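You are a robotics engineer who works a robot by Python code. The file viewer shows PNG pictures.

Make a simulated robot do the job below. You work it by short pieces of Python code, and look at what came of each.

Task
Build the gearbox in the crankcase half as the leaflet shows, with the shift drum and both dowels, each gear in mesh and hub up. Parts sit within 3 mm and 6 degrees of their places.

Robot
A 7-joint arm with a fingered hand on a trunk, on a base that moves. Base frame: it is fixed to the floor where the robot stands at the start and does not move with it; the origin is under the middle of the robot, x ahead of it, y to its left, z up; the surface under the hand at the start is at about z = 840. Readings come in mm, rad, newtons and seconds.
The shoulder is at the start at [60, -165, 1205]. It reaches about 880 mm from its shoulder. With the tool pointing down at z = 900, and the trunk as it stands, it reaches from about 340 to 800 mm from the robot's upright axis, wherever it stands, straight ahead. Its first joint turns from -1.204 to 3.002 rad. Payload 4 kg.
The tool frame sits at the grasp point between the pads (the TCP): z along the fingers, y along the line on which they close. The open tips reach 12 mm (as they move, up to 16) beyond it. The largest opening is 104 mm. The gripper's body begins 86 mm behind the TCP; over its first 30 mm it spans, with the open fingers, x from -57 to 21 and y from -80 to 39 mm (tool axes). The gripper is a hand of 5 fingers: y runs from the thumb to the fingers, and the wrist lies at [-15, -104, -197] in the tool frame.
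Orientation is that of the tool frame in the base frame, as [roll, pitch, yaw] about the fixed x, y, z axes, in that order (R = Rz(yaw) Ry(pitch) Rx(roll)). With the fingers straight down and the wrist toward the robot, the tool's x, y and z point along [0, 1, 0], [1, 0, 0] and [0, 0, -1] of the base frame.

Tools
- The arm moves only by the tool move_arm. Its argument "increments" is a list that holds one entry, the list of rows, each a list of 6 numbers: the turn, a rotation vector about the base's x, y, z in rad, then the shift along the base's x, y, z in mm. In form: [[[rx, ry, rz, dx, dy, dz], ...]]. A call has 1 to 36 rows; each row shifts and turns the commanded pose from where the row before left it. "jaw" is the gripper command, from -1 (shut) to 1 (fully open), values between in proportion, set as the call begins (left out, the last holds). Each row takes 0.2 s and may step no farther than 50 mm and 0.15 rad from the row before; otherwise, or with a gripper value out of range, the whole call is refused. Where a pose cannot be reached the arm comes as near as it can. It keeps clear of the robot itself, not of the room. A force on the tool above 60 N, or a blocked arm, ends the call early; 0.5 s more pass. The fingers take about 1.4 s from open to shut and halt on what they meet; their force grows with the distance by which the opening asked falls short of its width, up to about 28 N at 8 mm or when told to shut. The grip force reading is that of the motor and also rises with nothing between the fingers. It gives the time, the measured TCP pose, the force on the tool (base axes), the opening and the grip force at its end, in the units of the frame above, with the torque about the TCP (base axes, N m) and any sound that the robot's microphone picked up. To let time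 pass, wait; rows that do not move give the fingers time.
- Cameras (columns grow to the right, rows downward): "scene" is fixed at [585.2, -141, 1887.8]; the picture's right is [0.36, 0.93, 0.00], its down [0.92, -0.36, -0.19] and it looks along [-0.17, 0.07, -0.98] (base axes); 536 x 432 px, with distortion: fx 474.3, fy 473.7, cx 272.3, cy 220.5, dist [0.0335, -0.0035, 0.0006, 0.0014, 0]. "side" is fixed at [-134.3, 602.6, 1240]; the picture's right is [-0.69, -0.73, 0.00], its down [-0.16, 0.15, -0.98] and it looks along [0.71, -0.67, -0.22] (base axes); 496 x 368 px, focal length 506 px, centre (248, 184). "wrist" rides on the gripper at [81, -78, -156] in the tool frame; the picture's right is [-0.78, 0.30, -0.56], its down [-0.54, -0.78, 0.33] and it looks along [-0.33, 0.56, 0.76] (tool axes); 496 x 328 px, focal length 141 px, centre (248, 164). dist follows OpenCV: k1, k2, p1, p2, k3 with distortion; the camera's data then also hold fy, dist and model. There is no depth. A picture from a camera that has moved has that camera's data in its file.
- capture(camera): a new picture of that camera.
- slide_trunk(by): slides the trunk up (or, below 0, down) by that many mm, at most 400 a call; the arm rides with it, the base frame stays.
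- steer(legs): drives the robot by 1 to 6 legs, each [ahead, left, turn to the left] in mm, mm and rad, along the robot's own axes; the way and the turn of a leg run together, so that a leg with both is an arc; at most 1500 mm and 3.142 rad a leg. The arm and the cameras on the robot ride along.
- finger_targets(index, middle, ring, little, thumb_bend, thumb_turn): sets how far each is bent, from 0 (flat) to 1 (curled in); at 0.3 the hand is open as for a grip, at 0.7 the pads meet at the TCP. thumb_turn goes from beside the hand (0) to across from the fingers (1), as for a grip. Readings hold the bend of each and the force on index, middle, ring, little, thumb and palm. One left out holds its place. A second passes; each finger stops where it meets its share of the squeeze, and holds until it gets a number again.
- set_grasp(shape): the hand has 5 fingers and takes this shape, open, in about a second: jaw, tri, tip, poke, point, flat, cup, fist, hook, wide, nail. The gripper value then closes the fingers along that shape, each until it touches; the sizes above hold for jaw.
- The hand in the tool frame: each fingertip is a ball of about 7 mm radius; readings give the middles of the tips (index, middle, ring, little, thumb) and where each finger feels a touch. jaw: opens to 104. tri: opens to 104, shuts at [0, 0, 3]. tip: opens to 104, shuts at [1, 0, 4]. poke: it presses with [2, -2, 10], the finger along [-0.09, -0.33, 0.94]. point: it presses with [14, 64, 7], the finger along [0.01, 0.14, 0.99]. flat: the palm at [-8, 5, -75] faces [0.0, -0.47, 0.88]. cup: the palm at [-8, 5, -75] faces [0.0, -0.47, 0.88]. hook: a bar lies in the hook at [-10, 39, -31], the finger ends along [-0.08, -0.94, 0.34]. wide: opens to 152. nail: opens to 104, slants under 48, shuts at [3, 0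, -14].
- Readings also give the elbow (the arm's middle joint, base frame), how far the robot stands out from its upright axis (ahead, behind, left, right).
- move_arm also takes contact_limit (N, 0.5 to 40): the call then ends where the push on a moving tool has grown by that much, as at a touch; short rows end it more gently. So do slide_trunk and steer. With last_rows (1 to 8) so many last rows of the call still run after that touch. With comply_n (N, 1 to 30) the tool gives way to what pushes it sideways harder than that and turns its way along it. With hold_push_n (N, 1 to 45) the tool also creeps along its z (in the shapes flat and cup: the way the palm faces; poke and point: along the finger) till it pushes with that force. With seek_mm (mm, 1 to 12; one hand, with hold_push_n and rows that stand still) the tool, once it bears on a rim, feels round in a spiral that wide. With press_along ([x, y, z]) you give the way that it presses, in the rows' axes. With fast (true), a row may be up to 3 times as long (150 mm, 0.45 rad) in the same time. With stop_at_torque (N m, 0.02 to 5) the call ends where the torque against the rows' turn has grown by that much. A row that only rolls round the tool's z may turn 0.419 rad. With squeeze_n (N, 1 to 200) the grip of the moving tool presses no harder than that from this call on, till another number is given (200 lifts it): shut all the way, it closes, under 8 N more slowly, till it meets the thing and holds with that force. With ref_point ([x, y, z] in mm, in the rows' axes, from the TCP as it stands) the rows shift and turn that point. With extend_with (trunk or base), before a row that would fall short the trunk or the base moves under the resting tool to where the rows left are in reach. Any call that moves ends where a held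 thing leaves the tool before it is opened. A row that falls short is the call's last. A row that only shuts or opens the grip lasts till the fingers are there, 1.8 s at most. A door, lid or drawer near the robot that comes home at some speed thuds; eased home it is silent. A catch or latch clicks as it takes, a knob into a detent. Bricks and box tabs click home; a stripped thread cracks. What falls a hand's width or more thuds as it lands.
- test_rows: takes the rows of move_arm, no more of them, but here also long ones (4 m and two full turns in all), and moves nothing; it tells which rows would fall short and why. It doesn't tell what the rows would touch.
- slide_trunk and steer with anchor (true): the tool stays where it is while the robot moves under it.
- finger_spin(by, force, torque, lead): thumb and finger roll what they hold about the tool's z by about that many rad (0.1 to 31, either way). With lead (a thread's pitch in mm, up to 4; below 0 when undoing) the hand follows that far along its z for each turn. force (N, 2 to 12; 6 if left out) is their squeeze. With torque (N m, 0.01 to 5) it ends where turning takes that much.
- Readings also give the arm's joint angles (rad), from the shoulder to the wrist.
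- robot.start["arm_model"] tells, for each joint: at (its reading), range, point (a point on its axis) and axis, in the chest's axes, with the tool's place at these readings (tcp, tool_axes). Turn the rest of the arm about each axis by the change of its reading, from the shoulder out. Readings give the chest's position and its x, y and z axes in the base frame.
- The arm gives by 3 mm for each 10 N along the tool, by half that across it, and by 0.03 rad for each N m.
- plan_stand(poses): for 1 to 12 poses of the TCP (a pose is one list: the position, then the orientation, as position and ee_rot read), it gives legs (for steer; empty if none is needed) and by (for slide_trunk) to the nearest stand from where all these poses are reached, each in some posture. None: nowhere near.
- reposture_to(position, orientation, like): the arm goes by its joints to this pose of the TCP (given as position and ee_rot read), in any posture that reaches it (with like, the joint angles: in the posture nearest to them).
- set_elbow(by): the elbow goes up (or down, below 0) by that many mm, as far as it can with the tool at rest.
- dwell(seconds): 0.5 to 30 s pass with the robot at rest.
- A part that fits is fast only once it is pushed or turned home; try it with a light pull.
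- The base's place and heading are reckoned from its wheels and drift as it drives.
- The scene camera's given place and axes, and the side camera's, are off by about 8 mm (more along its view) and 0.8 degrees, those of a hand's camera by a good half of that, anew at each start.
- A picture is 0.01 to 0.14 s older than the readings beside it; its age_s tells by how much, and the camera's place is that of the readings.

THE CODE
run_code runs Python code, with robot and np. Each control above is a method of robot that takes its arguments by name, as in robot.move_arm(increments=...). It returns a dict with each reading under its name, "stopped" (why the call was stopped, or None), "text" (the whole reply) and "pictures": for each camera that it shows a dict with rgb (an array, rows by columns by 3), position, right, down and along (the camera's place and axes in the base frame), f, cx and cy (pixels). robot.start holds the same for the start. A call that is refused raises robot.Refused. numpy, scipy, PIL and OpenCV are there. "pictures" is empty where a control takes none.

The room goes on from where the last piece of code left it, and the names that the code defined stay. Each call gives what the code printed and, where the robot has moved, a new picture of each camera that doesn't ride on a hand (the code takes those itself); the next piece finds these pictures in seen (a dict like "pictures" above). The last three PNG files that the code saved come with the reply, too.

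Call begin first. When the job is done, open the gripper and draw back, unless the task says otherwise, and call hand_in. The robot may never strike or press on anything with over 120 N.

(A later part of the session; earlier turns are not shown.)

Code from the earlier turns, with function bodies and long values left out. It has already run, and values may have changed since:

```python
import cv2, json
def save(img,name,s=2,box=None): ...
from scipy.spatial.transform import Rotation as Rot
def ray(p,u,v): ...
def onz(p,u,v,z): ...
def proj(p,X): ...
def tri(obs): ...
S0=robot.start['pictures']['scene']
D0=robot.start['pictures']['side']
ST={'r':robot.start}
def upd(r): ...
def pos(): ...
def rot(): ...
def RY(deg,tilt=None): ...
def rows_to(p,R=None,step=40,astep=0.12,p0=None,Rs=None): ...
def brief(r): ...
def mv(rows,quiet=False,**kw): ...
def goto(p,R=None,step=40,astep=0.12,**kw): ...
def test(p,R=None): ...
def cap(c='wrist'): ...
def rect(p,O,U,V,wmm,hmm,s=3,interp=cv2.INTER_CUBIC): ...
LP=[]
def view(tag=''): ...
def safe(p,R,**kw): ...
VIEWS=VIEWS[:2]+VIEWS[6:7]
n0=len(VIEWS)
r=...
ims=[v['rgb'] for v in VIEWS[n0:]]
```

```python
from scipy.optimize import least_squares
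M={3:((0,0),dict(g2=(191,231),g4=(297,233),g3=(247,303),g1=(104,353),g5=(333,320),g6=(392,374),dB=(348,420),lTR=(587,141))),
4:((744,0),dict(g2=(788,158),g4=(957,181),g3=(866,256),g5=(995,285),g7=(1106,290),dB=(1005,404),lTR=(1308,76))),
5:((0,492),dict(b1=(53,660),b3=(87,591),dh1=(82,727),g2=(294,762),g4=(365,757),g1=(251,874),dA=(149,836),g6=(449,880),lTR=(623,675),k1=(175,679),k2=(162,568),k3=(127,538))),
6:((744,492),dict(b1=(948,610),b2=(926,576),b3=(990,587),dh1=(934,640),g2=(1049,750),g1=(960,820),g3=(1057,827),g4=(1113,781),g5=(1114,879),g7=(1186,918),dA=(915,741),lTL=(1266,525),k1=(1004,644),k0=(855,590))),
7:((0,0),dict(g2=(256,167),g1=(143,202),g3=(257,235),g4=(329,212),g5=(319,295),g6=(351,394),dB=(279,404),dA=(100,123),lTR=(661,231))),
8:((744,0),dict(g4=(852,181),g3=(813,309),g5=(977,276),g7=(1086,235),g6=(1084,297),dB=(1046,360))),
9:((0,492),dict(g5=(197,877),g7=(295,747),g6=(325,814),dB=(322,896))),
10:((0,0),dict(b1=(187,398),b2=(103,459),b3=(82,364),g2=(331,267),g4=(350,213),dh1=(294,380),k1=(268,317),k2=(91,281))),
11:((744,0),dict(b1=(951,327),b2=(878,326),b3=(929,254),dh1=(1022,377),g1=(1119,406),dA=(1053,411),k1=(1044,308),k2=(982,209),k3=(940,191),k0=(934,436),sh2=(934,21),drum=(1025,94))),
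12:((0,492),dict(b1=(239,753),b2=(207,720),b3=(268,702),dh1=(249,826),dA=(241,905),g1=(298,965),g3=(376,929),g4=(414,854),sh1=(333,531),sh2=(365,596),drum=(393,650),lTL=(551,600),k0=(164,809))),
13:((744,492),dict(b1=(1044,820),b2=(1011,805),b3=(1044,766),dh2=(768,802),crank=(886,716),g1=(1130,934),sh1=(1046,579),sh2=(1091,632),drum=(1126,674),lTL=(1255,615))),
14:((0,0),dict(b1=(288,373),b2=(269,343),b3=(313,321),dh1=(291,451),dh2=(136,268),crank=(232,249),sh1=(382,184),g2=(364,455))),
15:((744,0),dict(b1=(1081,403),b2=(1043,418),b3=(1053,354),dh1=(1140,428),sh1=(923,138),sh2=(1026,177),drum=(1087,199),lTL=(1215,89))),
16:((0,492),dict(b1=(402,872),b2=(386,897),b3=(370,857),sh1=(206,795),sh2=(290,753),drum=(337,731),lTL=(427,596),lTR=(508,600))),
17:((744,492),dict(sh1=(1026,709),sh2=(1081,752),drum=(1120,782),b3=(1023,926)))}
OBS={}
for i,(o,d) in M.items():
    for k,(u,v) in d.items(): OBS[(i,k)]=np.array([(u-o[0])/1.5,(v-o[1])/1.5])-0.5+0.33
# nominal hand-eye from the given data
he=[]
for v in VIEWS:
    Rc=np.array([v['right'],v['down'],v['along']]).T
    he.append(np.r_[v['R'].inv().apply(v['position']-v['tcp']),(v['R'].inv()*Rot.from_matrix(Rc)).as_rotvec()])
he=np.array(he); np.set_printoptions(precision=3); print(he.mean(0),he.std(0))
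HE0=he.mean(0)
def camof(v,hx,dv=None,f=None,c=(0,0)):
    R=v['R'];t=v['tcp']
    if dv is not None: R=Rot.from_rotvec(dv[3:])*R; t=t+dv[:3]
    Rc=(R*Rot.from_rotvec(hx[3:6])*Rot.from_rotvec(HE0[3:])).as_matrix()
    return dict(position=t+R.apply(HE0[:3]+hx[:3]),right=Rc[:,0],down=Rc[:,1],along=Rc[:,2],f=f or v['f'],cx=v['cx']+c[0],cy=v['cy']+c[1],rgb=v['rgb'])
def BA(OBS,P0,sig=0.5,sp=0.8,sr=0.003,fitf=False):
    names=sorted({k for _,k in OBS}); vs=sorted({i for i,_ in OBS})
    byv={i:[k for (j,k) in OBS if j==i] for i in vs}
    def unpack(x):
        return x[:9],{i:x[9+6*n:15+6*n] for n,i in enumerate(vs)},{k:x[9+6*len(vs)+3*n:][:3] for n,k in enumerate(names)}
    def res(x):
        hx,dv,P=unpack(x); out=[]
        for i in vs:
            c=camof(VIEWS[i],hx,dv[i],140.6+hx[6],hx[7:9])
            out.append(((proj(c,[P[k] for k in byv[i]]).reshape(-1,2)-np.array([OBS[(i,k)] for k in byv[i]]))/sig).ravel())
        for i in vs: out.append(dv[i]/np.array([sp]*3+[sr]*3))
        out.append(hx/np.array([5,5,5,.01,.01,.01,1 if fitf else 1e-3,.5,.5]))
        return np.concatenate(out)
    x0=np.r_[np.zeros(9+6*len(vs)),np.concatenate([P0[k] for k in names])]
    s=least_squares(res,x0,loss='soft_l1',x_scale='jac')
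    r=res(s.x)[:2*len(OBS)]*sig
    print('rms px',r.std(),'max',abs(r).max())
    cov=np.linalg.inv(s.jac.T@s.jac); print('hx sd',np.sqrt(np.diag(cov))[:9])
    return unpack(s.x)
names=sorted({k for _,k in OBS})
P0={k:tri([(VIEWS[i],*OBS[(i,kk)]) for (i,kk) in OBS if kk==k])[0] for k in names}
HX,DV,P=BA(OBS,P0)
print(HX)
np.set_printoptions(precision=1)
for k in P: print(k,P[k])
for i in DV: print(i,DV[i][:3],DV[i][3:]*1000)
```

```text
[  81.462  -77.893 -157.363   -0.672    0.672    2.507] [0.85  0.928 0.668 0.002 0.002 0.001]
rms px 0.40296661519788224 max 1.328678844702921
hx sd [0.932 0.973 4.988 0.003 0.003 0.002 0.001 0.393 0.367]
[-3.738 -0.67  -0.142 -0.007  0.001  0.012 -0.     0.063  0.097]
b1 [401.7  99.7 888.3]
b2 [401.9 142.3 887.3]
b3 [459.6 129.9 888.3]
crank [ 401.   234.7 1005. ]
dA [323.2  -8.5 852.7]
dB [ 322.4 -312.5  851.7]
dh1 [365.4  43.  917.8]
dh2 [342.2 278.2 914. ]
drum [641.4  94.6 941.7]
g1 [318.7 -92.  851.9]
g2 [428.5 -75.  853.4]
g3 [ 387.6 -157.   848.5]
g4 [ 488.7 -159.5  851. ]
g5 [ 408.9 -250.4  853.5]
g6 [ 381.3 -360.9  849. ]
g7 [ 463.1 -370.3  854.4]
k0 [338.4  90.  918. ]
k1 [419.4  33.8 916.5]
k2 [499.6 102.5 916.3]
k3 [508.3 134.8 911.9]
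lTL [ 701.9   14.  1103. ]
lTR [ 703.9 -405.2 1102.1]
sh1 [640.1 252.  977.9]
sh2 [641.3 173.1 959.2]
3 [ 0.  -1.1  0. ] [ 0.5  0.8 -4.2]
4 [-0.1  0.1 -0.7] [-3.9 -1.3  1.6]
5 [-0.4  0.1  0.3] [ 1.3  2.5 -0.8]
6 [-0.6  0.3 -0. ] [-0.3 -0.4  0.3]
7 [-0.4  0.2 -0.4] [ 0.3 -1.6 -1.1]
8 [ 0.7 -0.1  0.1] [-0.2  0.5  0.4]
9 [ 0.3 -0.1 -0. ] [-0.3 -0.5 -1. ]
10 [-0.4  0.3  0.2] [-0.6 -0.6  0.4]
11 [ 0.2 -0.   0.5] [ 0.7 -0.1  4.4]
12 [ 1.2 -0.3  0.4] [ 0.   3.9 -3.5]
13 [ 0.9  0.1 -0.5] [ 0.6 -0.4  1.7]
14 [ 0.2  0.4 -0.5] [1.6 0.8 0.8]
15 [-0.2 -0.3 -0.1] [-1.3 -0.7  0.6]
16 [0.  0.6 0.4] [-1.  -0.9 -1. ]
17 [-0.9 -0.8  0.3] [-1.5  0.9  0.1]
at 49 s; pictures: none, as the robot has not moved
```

```python
print(ST['r']['position'],ST['r']['ee_rot'])
r=upd(robot.dwell(seconds=1)); brief(r)
p=cap(); print(rot().inv().apply(p['position']-pos()), p['position'], VIEWS[-1]['position'])
r=robot.capture(camera='wrist'); print(r.keys())
def patch(c,X,half=40,s=6):
    return rect(c,np.array(X)+[half,half,0],[0,-1,0],[-1,0,0],2*half,2*half,s)
def mont(ims,n):
    ims=list(ims)
    while len(ims)%n: ims.append(ims[0]*0)
    return np.vstack([np.hstack(ims[i:i+n]) for i in range(0,len(ims),n)])
CAM={i:camof(VIEWS[i],HX,DV[i],c=HX[7:9]) for i in DV}
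def circ(im,r,s,col=(255,0,0),c=None):
    h=im.shape[0]/2
    c=(h,h) if c is None else c
    cv2.circle(im,(int(c[0]*16),int(c[1]*16)),int(r*s*16),col,1,cv2.LINE_AA,4); return im
ims=[]
for k,i in [('g2',4),('g2',3),('g1',3),('g5',9),('g7',9),('g4',8),('g6',9),('g3',8)]:
    im=patch(CAM[i],P[k],40,5); im=np.clip(im*1.5,0,255).astype(np.uint8)
    for rr in(10,20,30): circ(im,rr,5)
    cv2.putText(im,k,(5,20),0,0.7,(255,255,255),2); ims.append(im)
save(mont(ims,4),'a.png',1)
ims=[]
for k,i in [('b1',5),('b1',10),('b2',10),('b3',10),('dh1',5),('dh2',13),('k0',11),('dA',5)]:
    im=patch(CAM[i],P[k],20,10); im=np.clip(im*1.2,0,255).astype(np.uint8)
    for rr in(5,10,15): circ(im,rr,10)
    cv2.putText(im,k,(5,20),0,0.7,(255,255,255),2); ims.append(im)
save(mont(ims,4),'b.png',1)
```

```text
[599.5, 159.8, 1030.9] [3.141, 0.001, 1.573]
time=49.8 position=[599.9, 159.3, 1031.3] ee_rot=[3.141, -0.001, 1.572] ft_force=[-0.3, -0.5, 0.0] ft_torque=[-0.02, 0.03, 0.01] grip_width=103.6 gripper_force=0.1 finger forces=[0.0, 0.0, 0.0, 0.0, 0.1, 0.0] 
   > mean force: [-0.17, 0.13, 0.29]
[  81.8  -78.5 -157.2] [ 521.2  240.8 1188.5] [ 522.1  240.7 1187.4]
dict_keys(['stopped', 'text', 'taken', 'pictures'])
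at 50 s; pictures: scene, side, a.png, b.png
```

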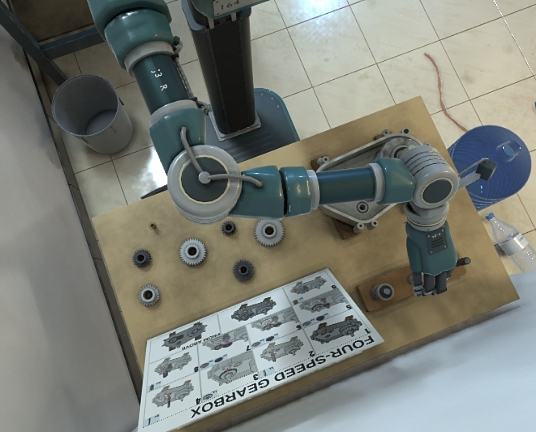

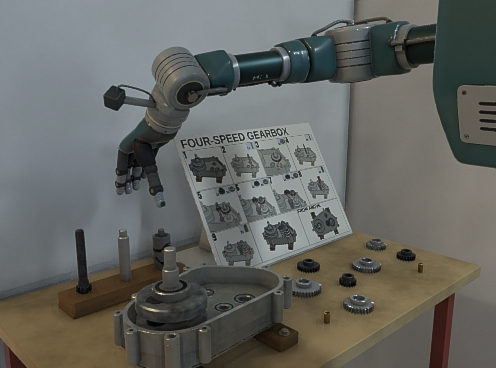

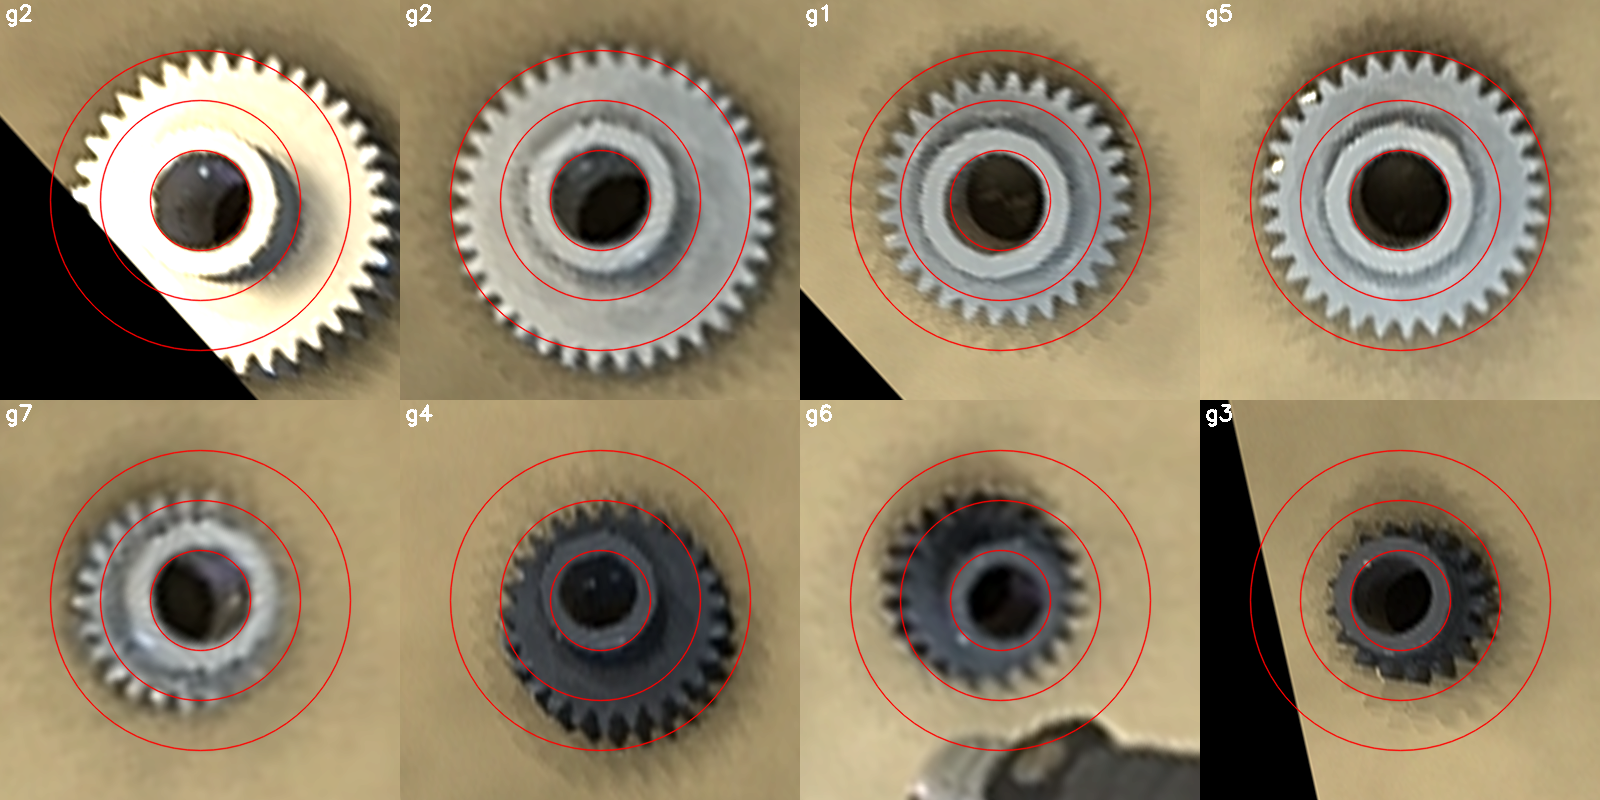

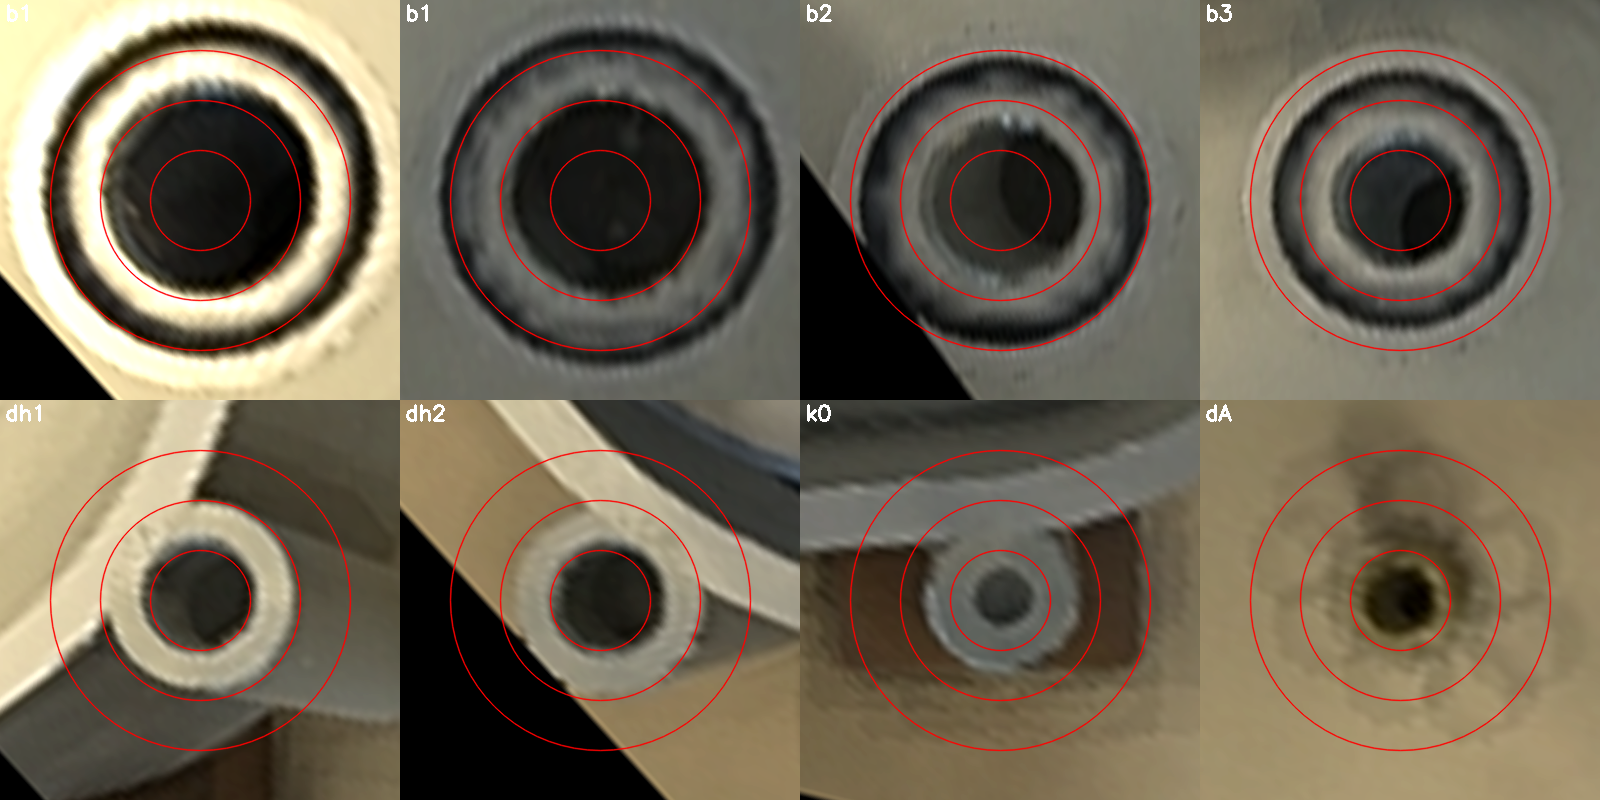

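```python
from scipy.ndimage import map_coordinates, gaussian_filter
from scipy.optimize import minimize
def gray(c):
    return np.log(np.asarray(c['rgb'],float).mean(2)+15)
def cfit(c,X,r0,r1,search=3,mask=None,dr=0.25):
    g=gaussian_filter(gray(c),0.5); X=np.array(X,float)
    half=r1+search+3; s=4
    a=np.arange(-half,half,1/s)
    A,B=np.meshgrid(a,a,indexing='ij')
    uv=proj(c,np.c_[X[0]+A.ravel(),X[1]+B.ravel(),np.full(A.size,X[2])])
    im=map_coordinates(g,[uv[:,1],uv[:,0]],order=3,mode='nearest').reshape(A.shape)
    rr=np.arange(r0,r1,dr); th=np.linspace(0,2*np.pi,72,endpoint=False)
    if mask is not None: th=th[mask(th)]
    def prof(d):
        return map_coordinates(im,[(d[0]+half+rr[:,None]*np.cos(th))*s,(d[1]+half+rr[:,None]*np.sin(th))*s],order=1)
    def sc(d):
        D=np.diff(prof(d),axis=0); D=np.sign(D)*np.abs(D)**0.7
        return -(D.mean(1)**2).sum()
    best=min(((sc((i,j)),i,j) for i in np.arange(-search,search+.1,0.75) for j in np.arange(-search,search+.1,0.75)))
    o=minimize(sc,best[1:],method='Nelder-Mead',options=dict(xatol=0.02,fatol=1e-7,initial_simplex=np.array(best[1:])+np.array([[0,0],[.4,0],[0,.4]])))
    return X+np.r_[o.x,0],-o.fun,(rr,prof(o.x).mean(1))
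RR={'b1':(8,19),'b2':(6,17),'b3':(5,15),'dh1':(4,10.5),'dh2':(4,10.5),'k0':(2,8.5),'k1':(2,8.5),'k2':(2,8.5),'k3':(2,8.5),'g1':(7,13),'g2':(7,13),'g5':(7,13),'g7':(7,13),'g3':(5.5,10),'g4':(5.5,10),'g6':(5.5,10),'dA':(2,5),'dB':(2,5)}
# use the mean of both pose readings as the prior
for v in VIEWS:
    if 'tcp0' not in v:
        v['tcp0']=v['tcp'].copy(); v['R0']=v['R']
        Rc=Rot.from_matrix(np.array([v['right'],v['down'],v['along']]).T)*Rot.from_rotvec(HE0[3:]).inv()
        t=v['position']-Rc.apply(HE0[:3])
        v['tcp']=(t+v['tcp0'])/2; v['R']=Rot.from_rotvec((Rc*v['R0'].inv()).as_rotvec()/2)*v['R0']
HX,DV,P=BA(OBS,P)
O2=dict(OBS)
for it in range(2):
    CAM={i:camof(VIEWS[i],HX,DV[i],c=HX[7:9]) for i in DV}
    for (i,k) in OBS:
        if k in RR:
            X,s,_=cfit(CAM[i],P[k],*RR[k],search=2.25)
            uv=proj(CAM[i],X)
            if np.linalg.norm(uv-OBS[(i,k)])<2.5: O2[(i,k)]=uv
    HX,DV,P=BA(O2,P,sig=0.3)
np.set_printoptions(precision=4);print(HX);np.set_printoptions(precision=1)
for k in P: print(k,P[k])
print(np.array([np.r_[DV[i][:3],DV[i][3:]*1000] for i in DV]).std(0))
CAM={i:camof(VIEWS[i],HX,DV[i],c=HX[7:9]) for i in DV}
```

```text
rms px 0.4022926907715201 max 1.2691540914508437
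hx sd [0.9 1.  5.  0.  0.  0.  0.  0.4 0.4]
rms px 0.31345147939699086 max 3.0520984061368424
hx sd [0.8 0.7 5.  0.  0.  0.  0.  0.3 0.3]
rms px 0.3133089341384876 max 3.0414473551489825
hx sd [0.8 0.7 5.  0.  0.  0.  0.  0.3 0.3]
[-2.6442 -0.5228 -0.3215 -0.0054  0.0015  0.0127 -0.     -0.453  -0.3162]
b1 [401.6  99.5 887.8]
b2 [401.7 142.3 888. ]
b3 [459.6 130.3 888. ]
crank [ 398.7  231.9 1015.1]
dA [322.2  -8.5 855.3]
dB [ 322.2 -311.8  854.7]
dh1 [365.   44.1 917.1]
dh2 [342.5 277.3 917.6]
drum [640.8  94.3 941.4]
g1 [318.  -90.6 855. ]
g2 [428.5 -74.6 855. ]
g3 [ 387.5 -156.7  852.8]
g4 [ 488.2 -159.3  855.1]
g5 [ 408.5 -249.3  855.3]
g6 [ 381.2 -358.9  855.1]
g7 [ 463.6 -370.3  854. ]
k0 [338.   90.7 917.7]
k1 [418.3  34.4 917.5]
k2 [498.4 102.7 917.7]
k3 [505.8 133.8 913.4]
lTL [ 701.7   13.8 1102.8]
lTR [ 702.6 -405.  1101.8]
sh1 [640.2 252.2 977.5]
sh2 [641.1 173.  958.9]
[0.6 0.3 0.3 1.3 1.  1.3]
at 50 s; pictures: none, as the robot has not moved
```

```python
def adj(p,x):
    R=Rot.from_rotvec(x[3:6]); q=dict(p)
    q['position']=np.array(p['position'])+x[:3]
    for k in('right','down','along'): q[k]=R.apply(p[k])
    return q
def pnp(p,obs,sig=0.3):
    def res(x):
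        q=adj(p,x)
        return np.r_[np.concatenate([(proj(q,X)-uv)/sig for X,uv in obs]),x[:3]/10,x[3:]/0.015]
    s=least_squares(res,np.zeros(6),loss='soft_l1',x_scale=[1,1,1,.001,.001,.001]); print((res(s.x)[:-6]*sig).reshape(-1,2).T); return s.x
sm={'g1':(612,470),'g2':(673,577),'g3':(571,569),'g4':(609,675),'g5':(481,628),'g6':(354,646),'g7':(371,737),'b1':(847,469),'b2':(892,452),'b3':(906,517),'sh2':(1066,690),'dh1':(775,446),'dh2':(1015,327),'lTL':(958,854),'k1':(789,507),'k2':(900,566)}
XS=pnp(S0,[(P[k],np.array(uv)/2.5-0.3) for k,uv in sm.items()],0.5)
SC=adj(S0,XS); ob=[]
for k in sm:
    if k in RR:
        X,_,_=cfit(SC,P[k],*RR[k],search=2.25); ob.append((P[k],proj(SC,X)))
    else: ob.append((P[k],np.array(sm[k])/2.5-0.3))
XS=pnp(S0,ob,0.2); print(XS[:3],XS[3:]*1000); SC=adj(S0,XS)
dm={'dA':(817,780),'dB':(1051,659),'g1':(897,745),'g2':(760,703),'g3':(869,688),'g4':(771,652),'g5':(917,650),'g6':(1015,627),'g7':(941,600),'sh1':(198,575),'sh2':(307,576),'drum':(403,574),'lTL':(434,344),'lTR':(772,307),'b1':(610,745),'b2':(560,767),'dh2':(431,840),'dh1':(716,694)}
XD=pnp(D0,[(P[k],np.array(uv)/2.5-0.3) for k,uv in dm.items()],0.5); print(XD[:3],XD[3:]*1000); DC=adj(D0,XD)
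def vrect(c,X,half=30,z0=835,z1=995,s=5):
    d=np.array(X)[:2]-np.array(c['position'])[:2]; d/=np.linalg.norm(d); U=np.array([d[1],-d[0],0])
    im=rect(c,np.array([X[0],X[1],z1])-U*half,U,[0,0,-1],2*half,z1-z0,s)
    return im
def vgrid(im,z0=835,z1=995,s=5,half=30):
    im=np.clip(im*1.5,0,255).astype(np.uint8)
    for z in range(int(np.ceil(z0/10)*10),int(z1),10):
        y=int((z1-z)*s); cv2.line(im,(0,y),(25,y),(255,0,0),1); cv2.putText(im,str(z),(0,y-2),0,0.4,(255,255,0),1)
    for x in range(-half//10*10,half+1,10): cv2.line(im,(int((half+x)*s),0),(int((half+x)*s),20),(255,0,0),1)
    return im
save(mont([vgrid(vrect(c,P[k])) for k,c in [('sh1',DC),('sh2',DC),('drum',DC),('sh2',CAM[11]),('drum',CAM[11])]],5),'a.png',1)
save(mont([vgrid(vrect(DC,P[k],40,830,870,6),830,870,6,40) for k in ['g1','g2','g3','g4','g5','g6','g7','dA','dB']],3),'b.png',1)
```

```text
[[-0.   0.2  0.  -0.  -0.1 -0.7  0.   0.   0.   0.   0.3  0.2 -0.3 -0.5
   0.1  0.6]
 [ 0.3 -0.2 -0.3 -0.3  0.  -0.3  0.7  0.5  0.3  0.3 -0.2  0.2 -0.1 -0.
   0.  -0.6]]
[[-0.1  0.2 -0.1 -0.1 -0.   0.  -0.   0.   0.  -0.   0.2  0.2 -0.3 -0.2
   0.1  0. ]
 [-0.2 -0.1 -0.  -0.  -0.2  0.   0.4 -0.  -0.   0.  -0.   0.1 -0.  -0.1
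   0.2  0.2]]
[-6.3 -1.7  8.6] [ 10.  -14.3  -5.6]
[[ 0.2  0.2 -0.1 -0.4  0.5 -0.1 -0.3  0.2 -0.2  0.4 -0.2 -0.8  0.4 -0.2
   0.7 -0.  -0.1 -0.2]
 [ 0.3  0.1 -0.2 -0.2  1.2 -0.3 -0.3 -0.5  0.3 -0.1 -0.2  0.4  0.1 -0.1
   0.3 -0.  -0.4  0.3]]
[-0.4 -4.1  3. ] [7.8 9.1 1.5]
at 50 s; pictures: a.png, b.png
```

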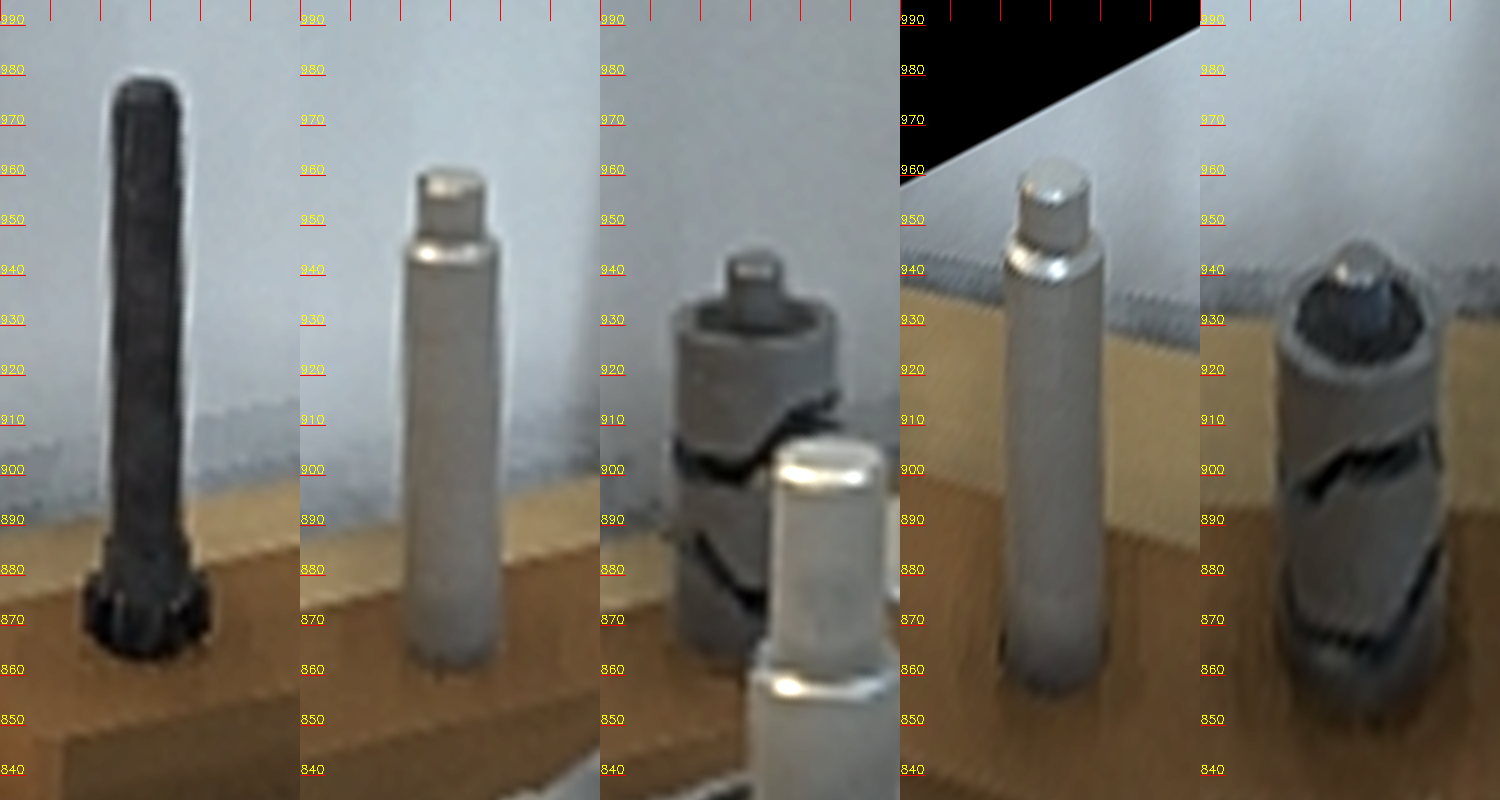

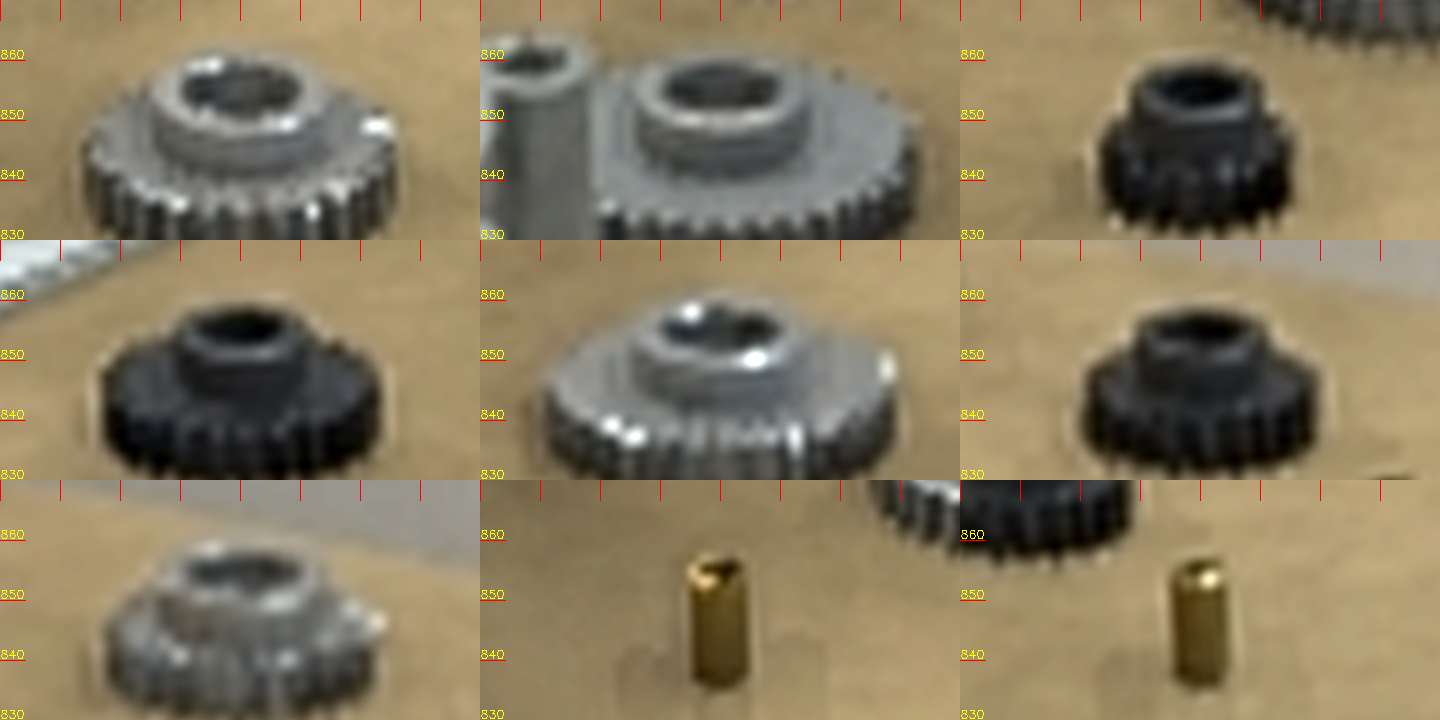

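```python
safe((560,160,1060),RY(0),quiet=True)
safe((400,260,1080),RY(0),quiet=True)
Z=[[0,0,0,0,0,0]]
ims=[];ws=[]
for sh in ['jaw','tri','tip','nail']:
    r=upd(robot.set_grasp(shape=sh)); print(sh,r['grip_width'],r['bend'],r['fingertips'])
    for j in [0.3,-0.4,-0.8]:
        r=mv(Z,jaw=j,quiet=True); print('  ',j,r['grip_width'],r['bend'],r['fingertips'])
        if j==-0.4:
            d=r['pictures']['side']; u,v=proj(DC,pos()); u=int(u);v=int(v)
            ims.append(np.asarray(d['rgb'])[max(0,v-150):max(0,v-150)+170,u-60:u+100]); ws.append(cap()['rgb'][100:300,180:400])
save(mont(ims,4),'a.png',2.5); save(mont(ws,2),'b.png',2.5)
```

```text
jaw 103.6 [0.3, 0.3, 0.3, 0.3, 0.3, 0.97] [[6.1, 57.8, 2.2], [-11.1, 58.5, 4.1], [-27.9, 58.9, -0.2], [-42.9, 57.0, -18.8], [0.6, -59.3, 2.3]]
   0.3 67.9 [0.44, 0.44, 0.44, 0.44, 0.44, 0.99] [[6.6, 41.5, 4.4], [-10.8, 41.3, 3.9], [-27.2, 40.8, 0.2], [-41.8, 44.3, -12.9], [-0.2, -41.5, 2.6]]
   -0.4 29.5 [0.58, 0.58, 0.58, 0.58, 0.6, 1.0] [[6.0, 21.8, 4.2], [-11.2, 22.9, 3.8], [-27.7, 24.1, -0.3], [-42.2, 24.0, -12.3], [0.1, -24.0, 4.5]]
Traceback (most recent call last):
  File "code14", line 11, in <module>
    d=r['pictures']['side']; u,v=proj(DC,pos()); u=int(u);v=int(v)
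      ~~~~~~~~~~~~~^^^^^^^^
KeyError: 'side'
at 56 s; pictures: scene, side
```

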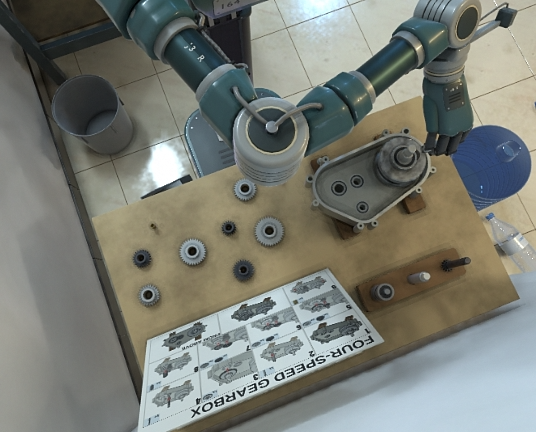

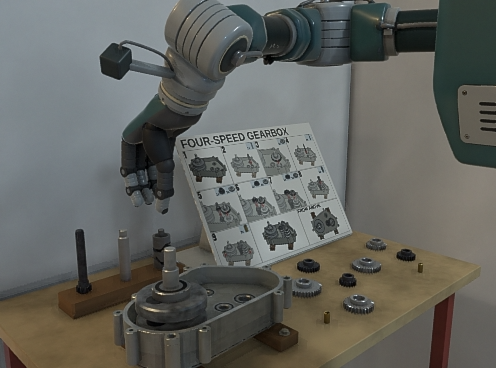

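```python
safe((400,260,1080),RY(55),quiet=True)
def fixed(name):
    p=cap(name); q=dict(DC if name=='side' else SC); q['rgb']=p['rgb']; return q
def toolview(c,s=3,z1=-150):
    R=rot().as_matrix()
    im=rect(c,pos()+R@np.array([0,70,z1]),-R[:,1],R[:,2],160,25-z1,s)
    im=np.clip(im*1.6,0,255).astype(np.uint8)
    for z in range(z1,25,25):
        y=int((z-z1)*s); cv2.line(im,(0,y),(15,y),(255,0,0),1); cv2.putText(im,str(z),(0,y-2),0,0.4,(255,255,0),1)
    cv2.line(im,(70*s,0),(70*s,im.shape[0]),(0,255,0),1); cv2.line(im,(60*s,-z1*s),(80*s,-z1*s),(0,255,0),1)
    return im
ims=[];ws=[]
for sh in ['jaw','tri','tip','nail']:
    r=upd(robot.set_grasp(shape=sh)); print(sh,r['grip_width'],r['bend'],r['fingertips'])
    for j in [0.3,-0.4,-0.8]:
        r=mv(Z,jaw=j,quiet=True); print('  ',j,r['grip_width'],r['bend'],r['fingertips'])
        if j!=-0.8: ims.append(toolview(fixed('side')))
        if j==-0.4: ws.append(cap()['rgb'][100:300,180:400])
save(mont(ims[0::2]+ims[1::2],4),'a.png',0.9); save(mont(ws,2),'b.png',2.5)
```

```text
jaw 95.4 [0.32, 0.33, 0.33, 0.35, 0.34, 0.98] [[6.0, 56.0, 3.4], [-10.9, 55.7, 4.2], [-27.1, 55.2, 1.0], [-41.4, 52.8, -17.1], [0.0, -56.2, 2.9]]
   0.3 68.6 [0.43, 0.43, 0.44, 0.43, 0.44, 0.99] [[6.1, 40.5, 4.0], [-10.6, 42.6, 4.0], [-27.3, 41.2, 0.3], [-42.8, 44.1, -13.2], [-0.7, -39.7, 2.8]]
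   -0.4 30.0 [0.58, 0.58, 0.58, 0.58, 0.58, 1.0] [[5.8, 22.0, 3.9], [-11.3, 21.8, 4.1], [-27.6, 22.3, 0.4], [-43.4, 26.1, -12.4], [0.2, -23.0, 2.9]]
   -0.8 8.8 [0.66, 0.67, 0.66, 0.66, 0.67, 1.0] [[6.0, 11.6, 3.6], [-10.8, 12.1, 4.2], [-27.3, 13.2, 0.5], [-41.4, 14.0, -11.6], [1.0, -12.2, 2.5]]
tri 96.0 [0.32, 0.31, 0.93, 0.93, 0.35, 0.98] [[7.6, 55.0, 4.1], [-8.9, 58.1, 4.1], [-24.9, -6.7, -51.3], [-36.9, -8.0, -56.4], [-0.7, -58.2, 1.8]]
   0.3 70.2 [0.42, 0.43, 0.95, 0.96, 0.44, 0.99] [[9.1, 43.0, 3.8], [-9.0, 42.2, 4.5], [-25.5, -8.0, -55.0], [-35.8, -8.0, -61.8], [0.6, -40.1, 3.1]]
   -0.4 31.4 [0.58, 0.58, 0.95, 0.96, 0.59, 1.0] [[8.8, 24.4, 4.7], [-8.7, 22.8, 3.7], [-24.9, -6.6, -55.2], [-37.2, -7.5, -62.2], [-0.4, -23.9, 3.1]]
   -0.8 10.6 [0.69, 0.69, 0.96, 0.97, 0.66, 1.0] [[8.2, 9.9, 3.3], [-9.1, 9.6, 3.4], [-24.8, -7.8, -56.0], [-36.5, -7.8, -62.1], [0.4, -9.3, 1.7]]
tip 103.1 [0.3, 0.92, 0.95, 0.96, 0.33, 0.97] [[1.3, 58.3, 2.6], [-9.1, -4.5, -46.3], [-24.5, -7.4, -56.0], [-36.9, -8.0, -62.1], [0.5, -58.1, 1.6]]
   0.3 67.6 [0.44, 0.93, 0.95, 0.96, 0.43, 1.0] [[1.7, 41.4, 4.0], [-8.4, -4.2, -47.3], [-24.5, -7.4, -56.0], [-36.9, -8.0, -62.1], [-0.3, -42.9, 2.8]]
   -0.4 27.2 [0.58, 0.93, 0.95, 0.96, 0.6, 1.0] [[-1.1, 21.7, 4.9], [-8.3, -3.7, -47.8], [-24.5, -7.4, -56.0], [-36.5, -8.2, -61.9], [-0.1, -23.3, 2.5]]
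   -0.8 12.2 [0.71, 0.94, 0.96, 0.97, 0.65, 1.0] [[2.5, 7.2, 2.4], [-8.2, -4.5, -48.7], [-24.7, -7.5, -57.0], [-36.5, -8.2, -61.9], [0.9, -7.4, 0.9]]
nail 96.4 [0.31, 0.93, 0.95, 0.96, 0.35, 0.98] [[-0.1, 56.7, 3.6], [-8.1, -2.5, -47.1], [-24.9, -6.6, -55.1], [-36.5, -8.2, -61.9], [-0.2, -58.1, 1.7]]
   0.3 69.6 [0.45, 0.93, 0.95, 0.96, 0.42, 1.0] [[-0.6, 39.8, 2.2], [-8.4, -2.7, -47.5], [-24.9, -6.6, -55.1], [-36.5, -8.2, -61.9], [-0.4, -41.1, 1.9]]
   -0.4 31.2 [0.7, 0.93, 0.95, 0.96, 0.5, 1.0] [[1.4, 22.6, -13.8], [-9.2, -3.7, -47.9], [-24.9, -6.6, -55.1], [-37.0, -8.0, -61.0], [1.7, -23.5, -14.3]]
   -0.8 11.1 [0.74, 0.93, 0.95, 0.96, 0.5, 1.0] [[3.8, 12.0, -13.8], [-8.2, -4.3, -47.6], [-24.9, -6.6, -55.1], [-35.7, -8.0, -61.9], [3.3, -12.5, -16.7]]
at 78 s; pictures: scene, side, a.png, b.png
```

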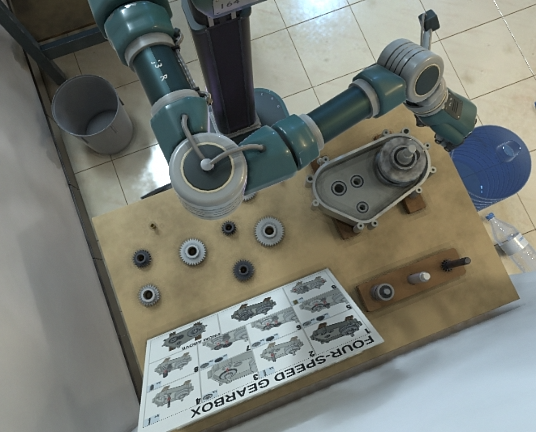

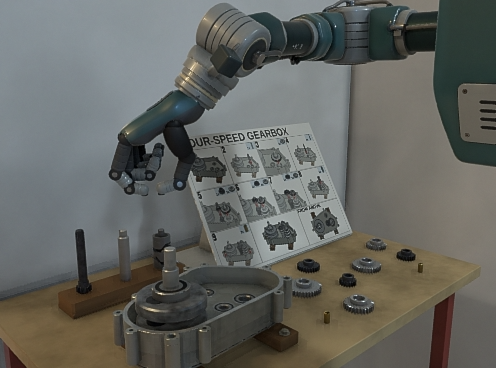

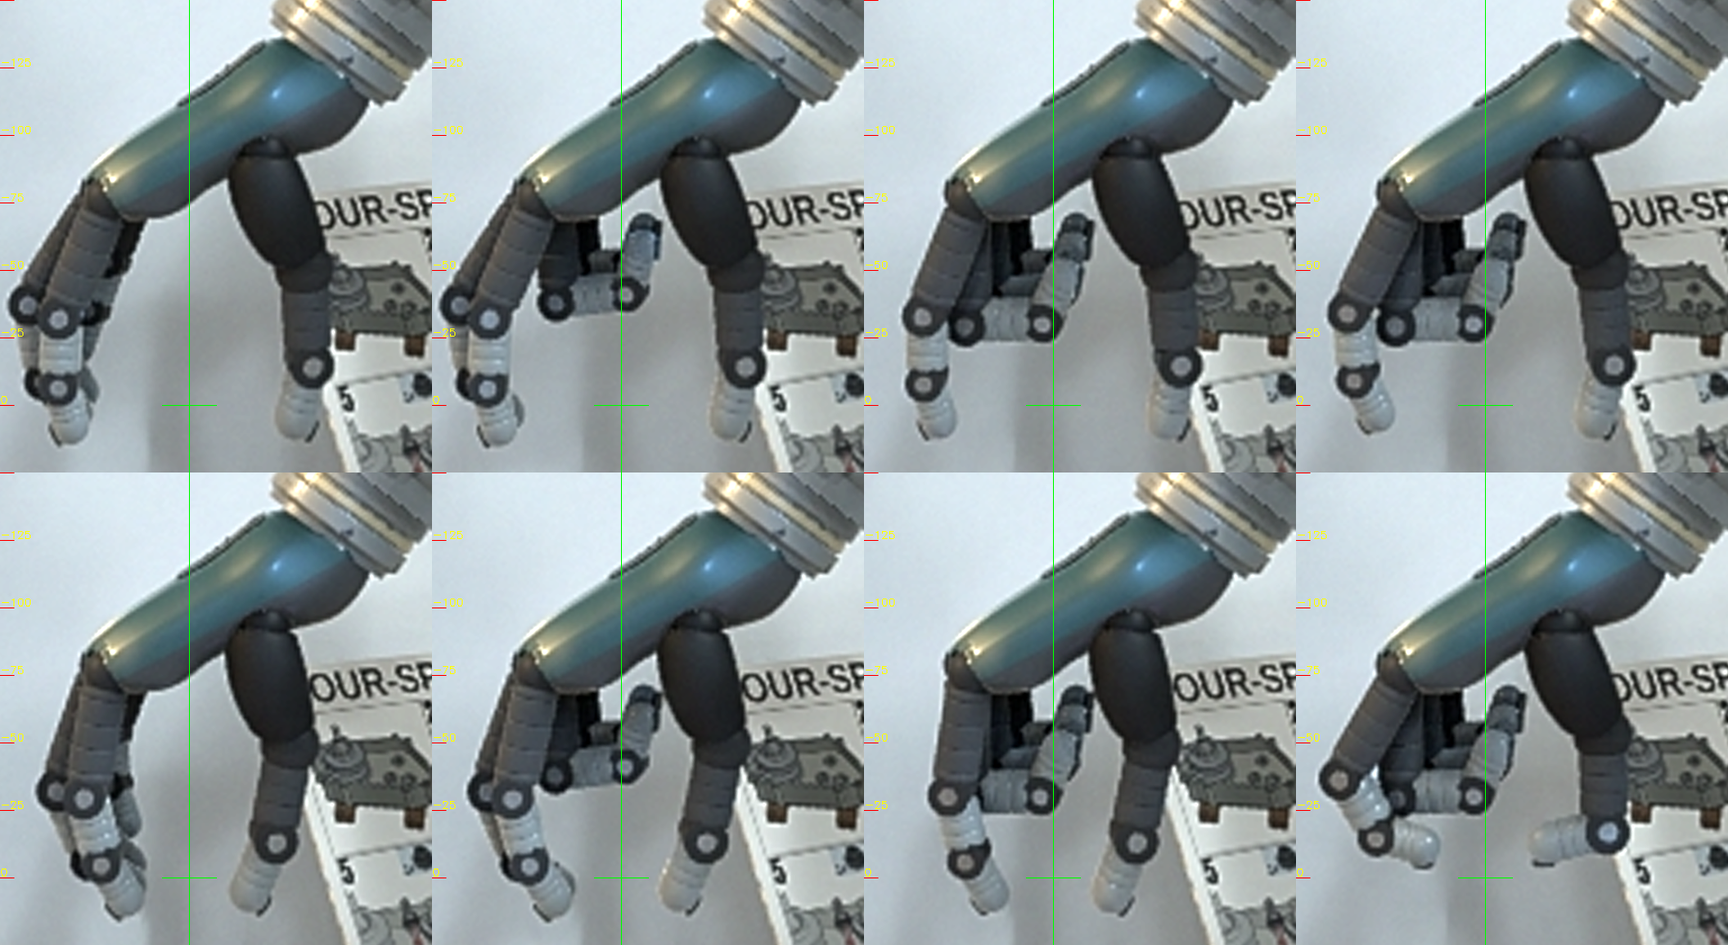

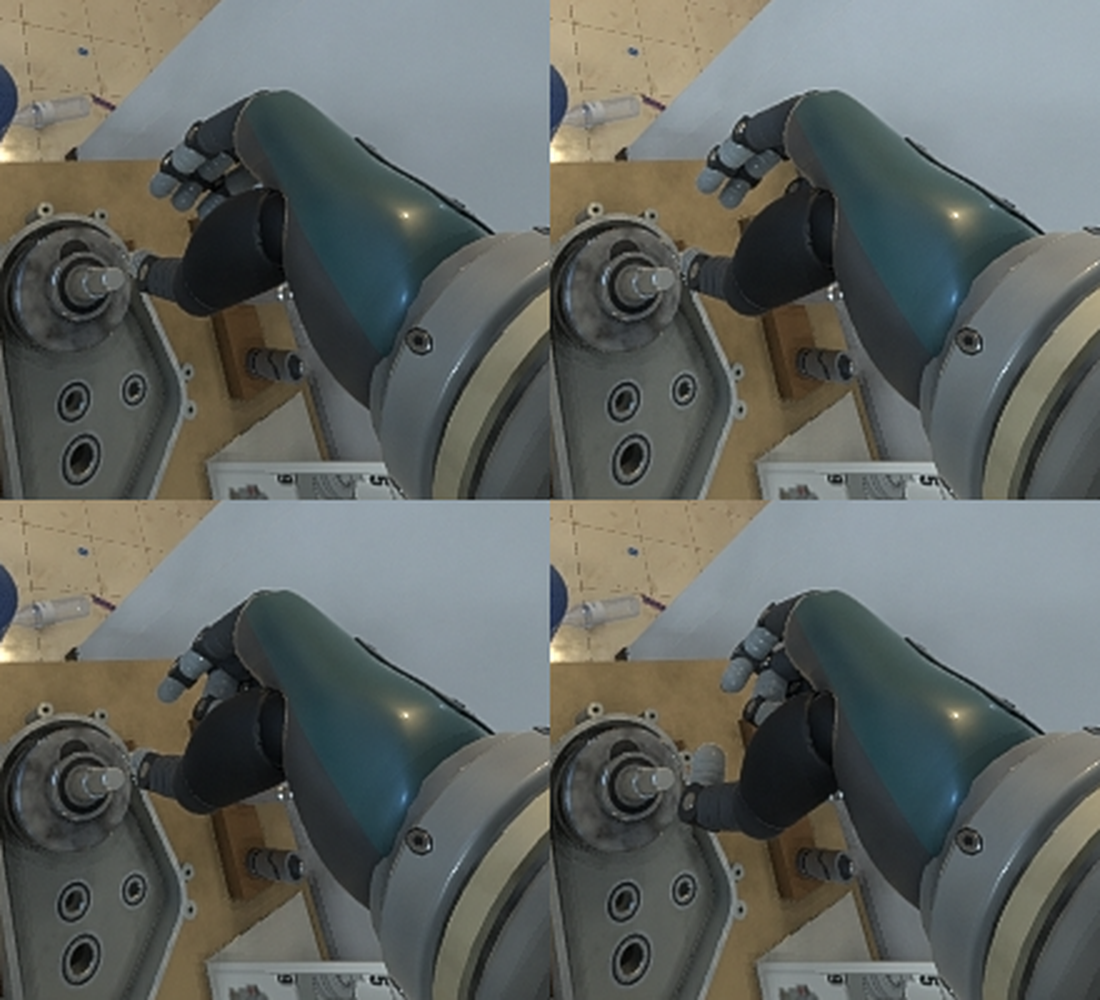

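```python
def J(w): return float(np.clip(w/104*2-1,-1,1))
def settle(t=0.5,quiet=True):
    r=upd(robot.dwell(seconds=t))
    if not quiet: brief(r)
    return r
def wv():
    "wrist view with calibrated pose (mean of both readings)"
    p=dict(cap())
    Rc=Rot.from_matrix(np.array([p['right'],p['down'],p['along']]).T)*Rot.from_rotvec(HE0[3:]).inv()
    t=p['position']-Rc.apply(HE0[:3])
    p['tcp']=(t+pos())/2; p['R']=Rot.from_rotvec((Rc*rot().inv()).as_rotvec()/2)*rot()
    c=camof(p,HX,c=HX[7:9]); c['tcp']=p['tcp']; c['R']=p['R']; c['raw']=p
    return c
def fine(p,R,n=2,tol=0.6):
    for i in range(n):
        settle()
        e=np.array(p)-pos(); a=(R*rot().inv()).magnitude()
        if np.abs(e).max()<tol and a<0.006: break
        mv(rows_to(p,R),quiet=True)
    else: settle()
    print('at',pos(),'err',pos()-np.array(p),(rot()*R.inv()).as_rotvec()*1000)
upd(robot.set_grasp(shape='tri')); mv(Z,jaw=J(44),quiet=True)
safe((520,200,1080),RY(0),quiet=True)
safe((640,173,1040),RY(0),quiet=True)
safe((640,173,985),RY(0),quiet=True)
fine((640,173,985),RY(0))
c=wv(); d=fixed('side')
save(c['rgb'],'w.png',4,(120,90,330,290))
save(mont([vgrid(vrect(cc,P['sh2'],40,840,1020),840,1020,5,40) for cc in (c,d)],2),'a.png',1)
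```

```text
at [640.1 172.  984. ] err [ 0.1 -1.  -1. ] [-5.   1.6  3.2]
at 87 s; pictures: scene, side, w.png, a.png
```

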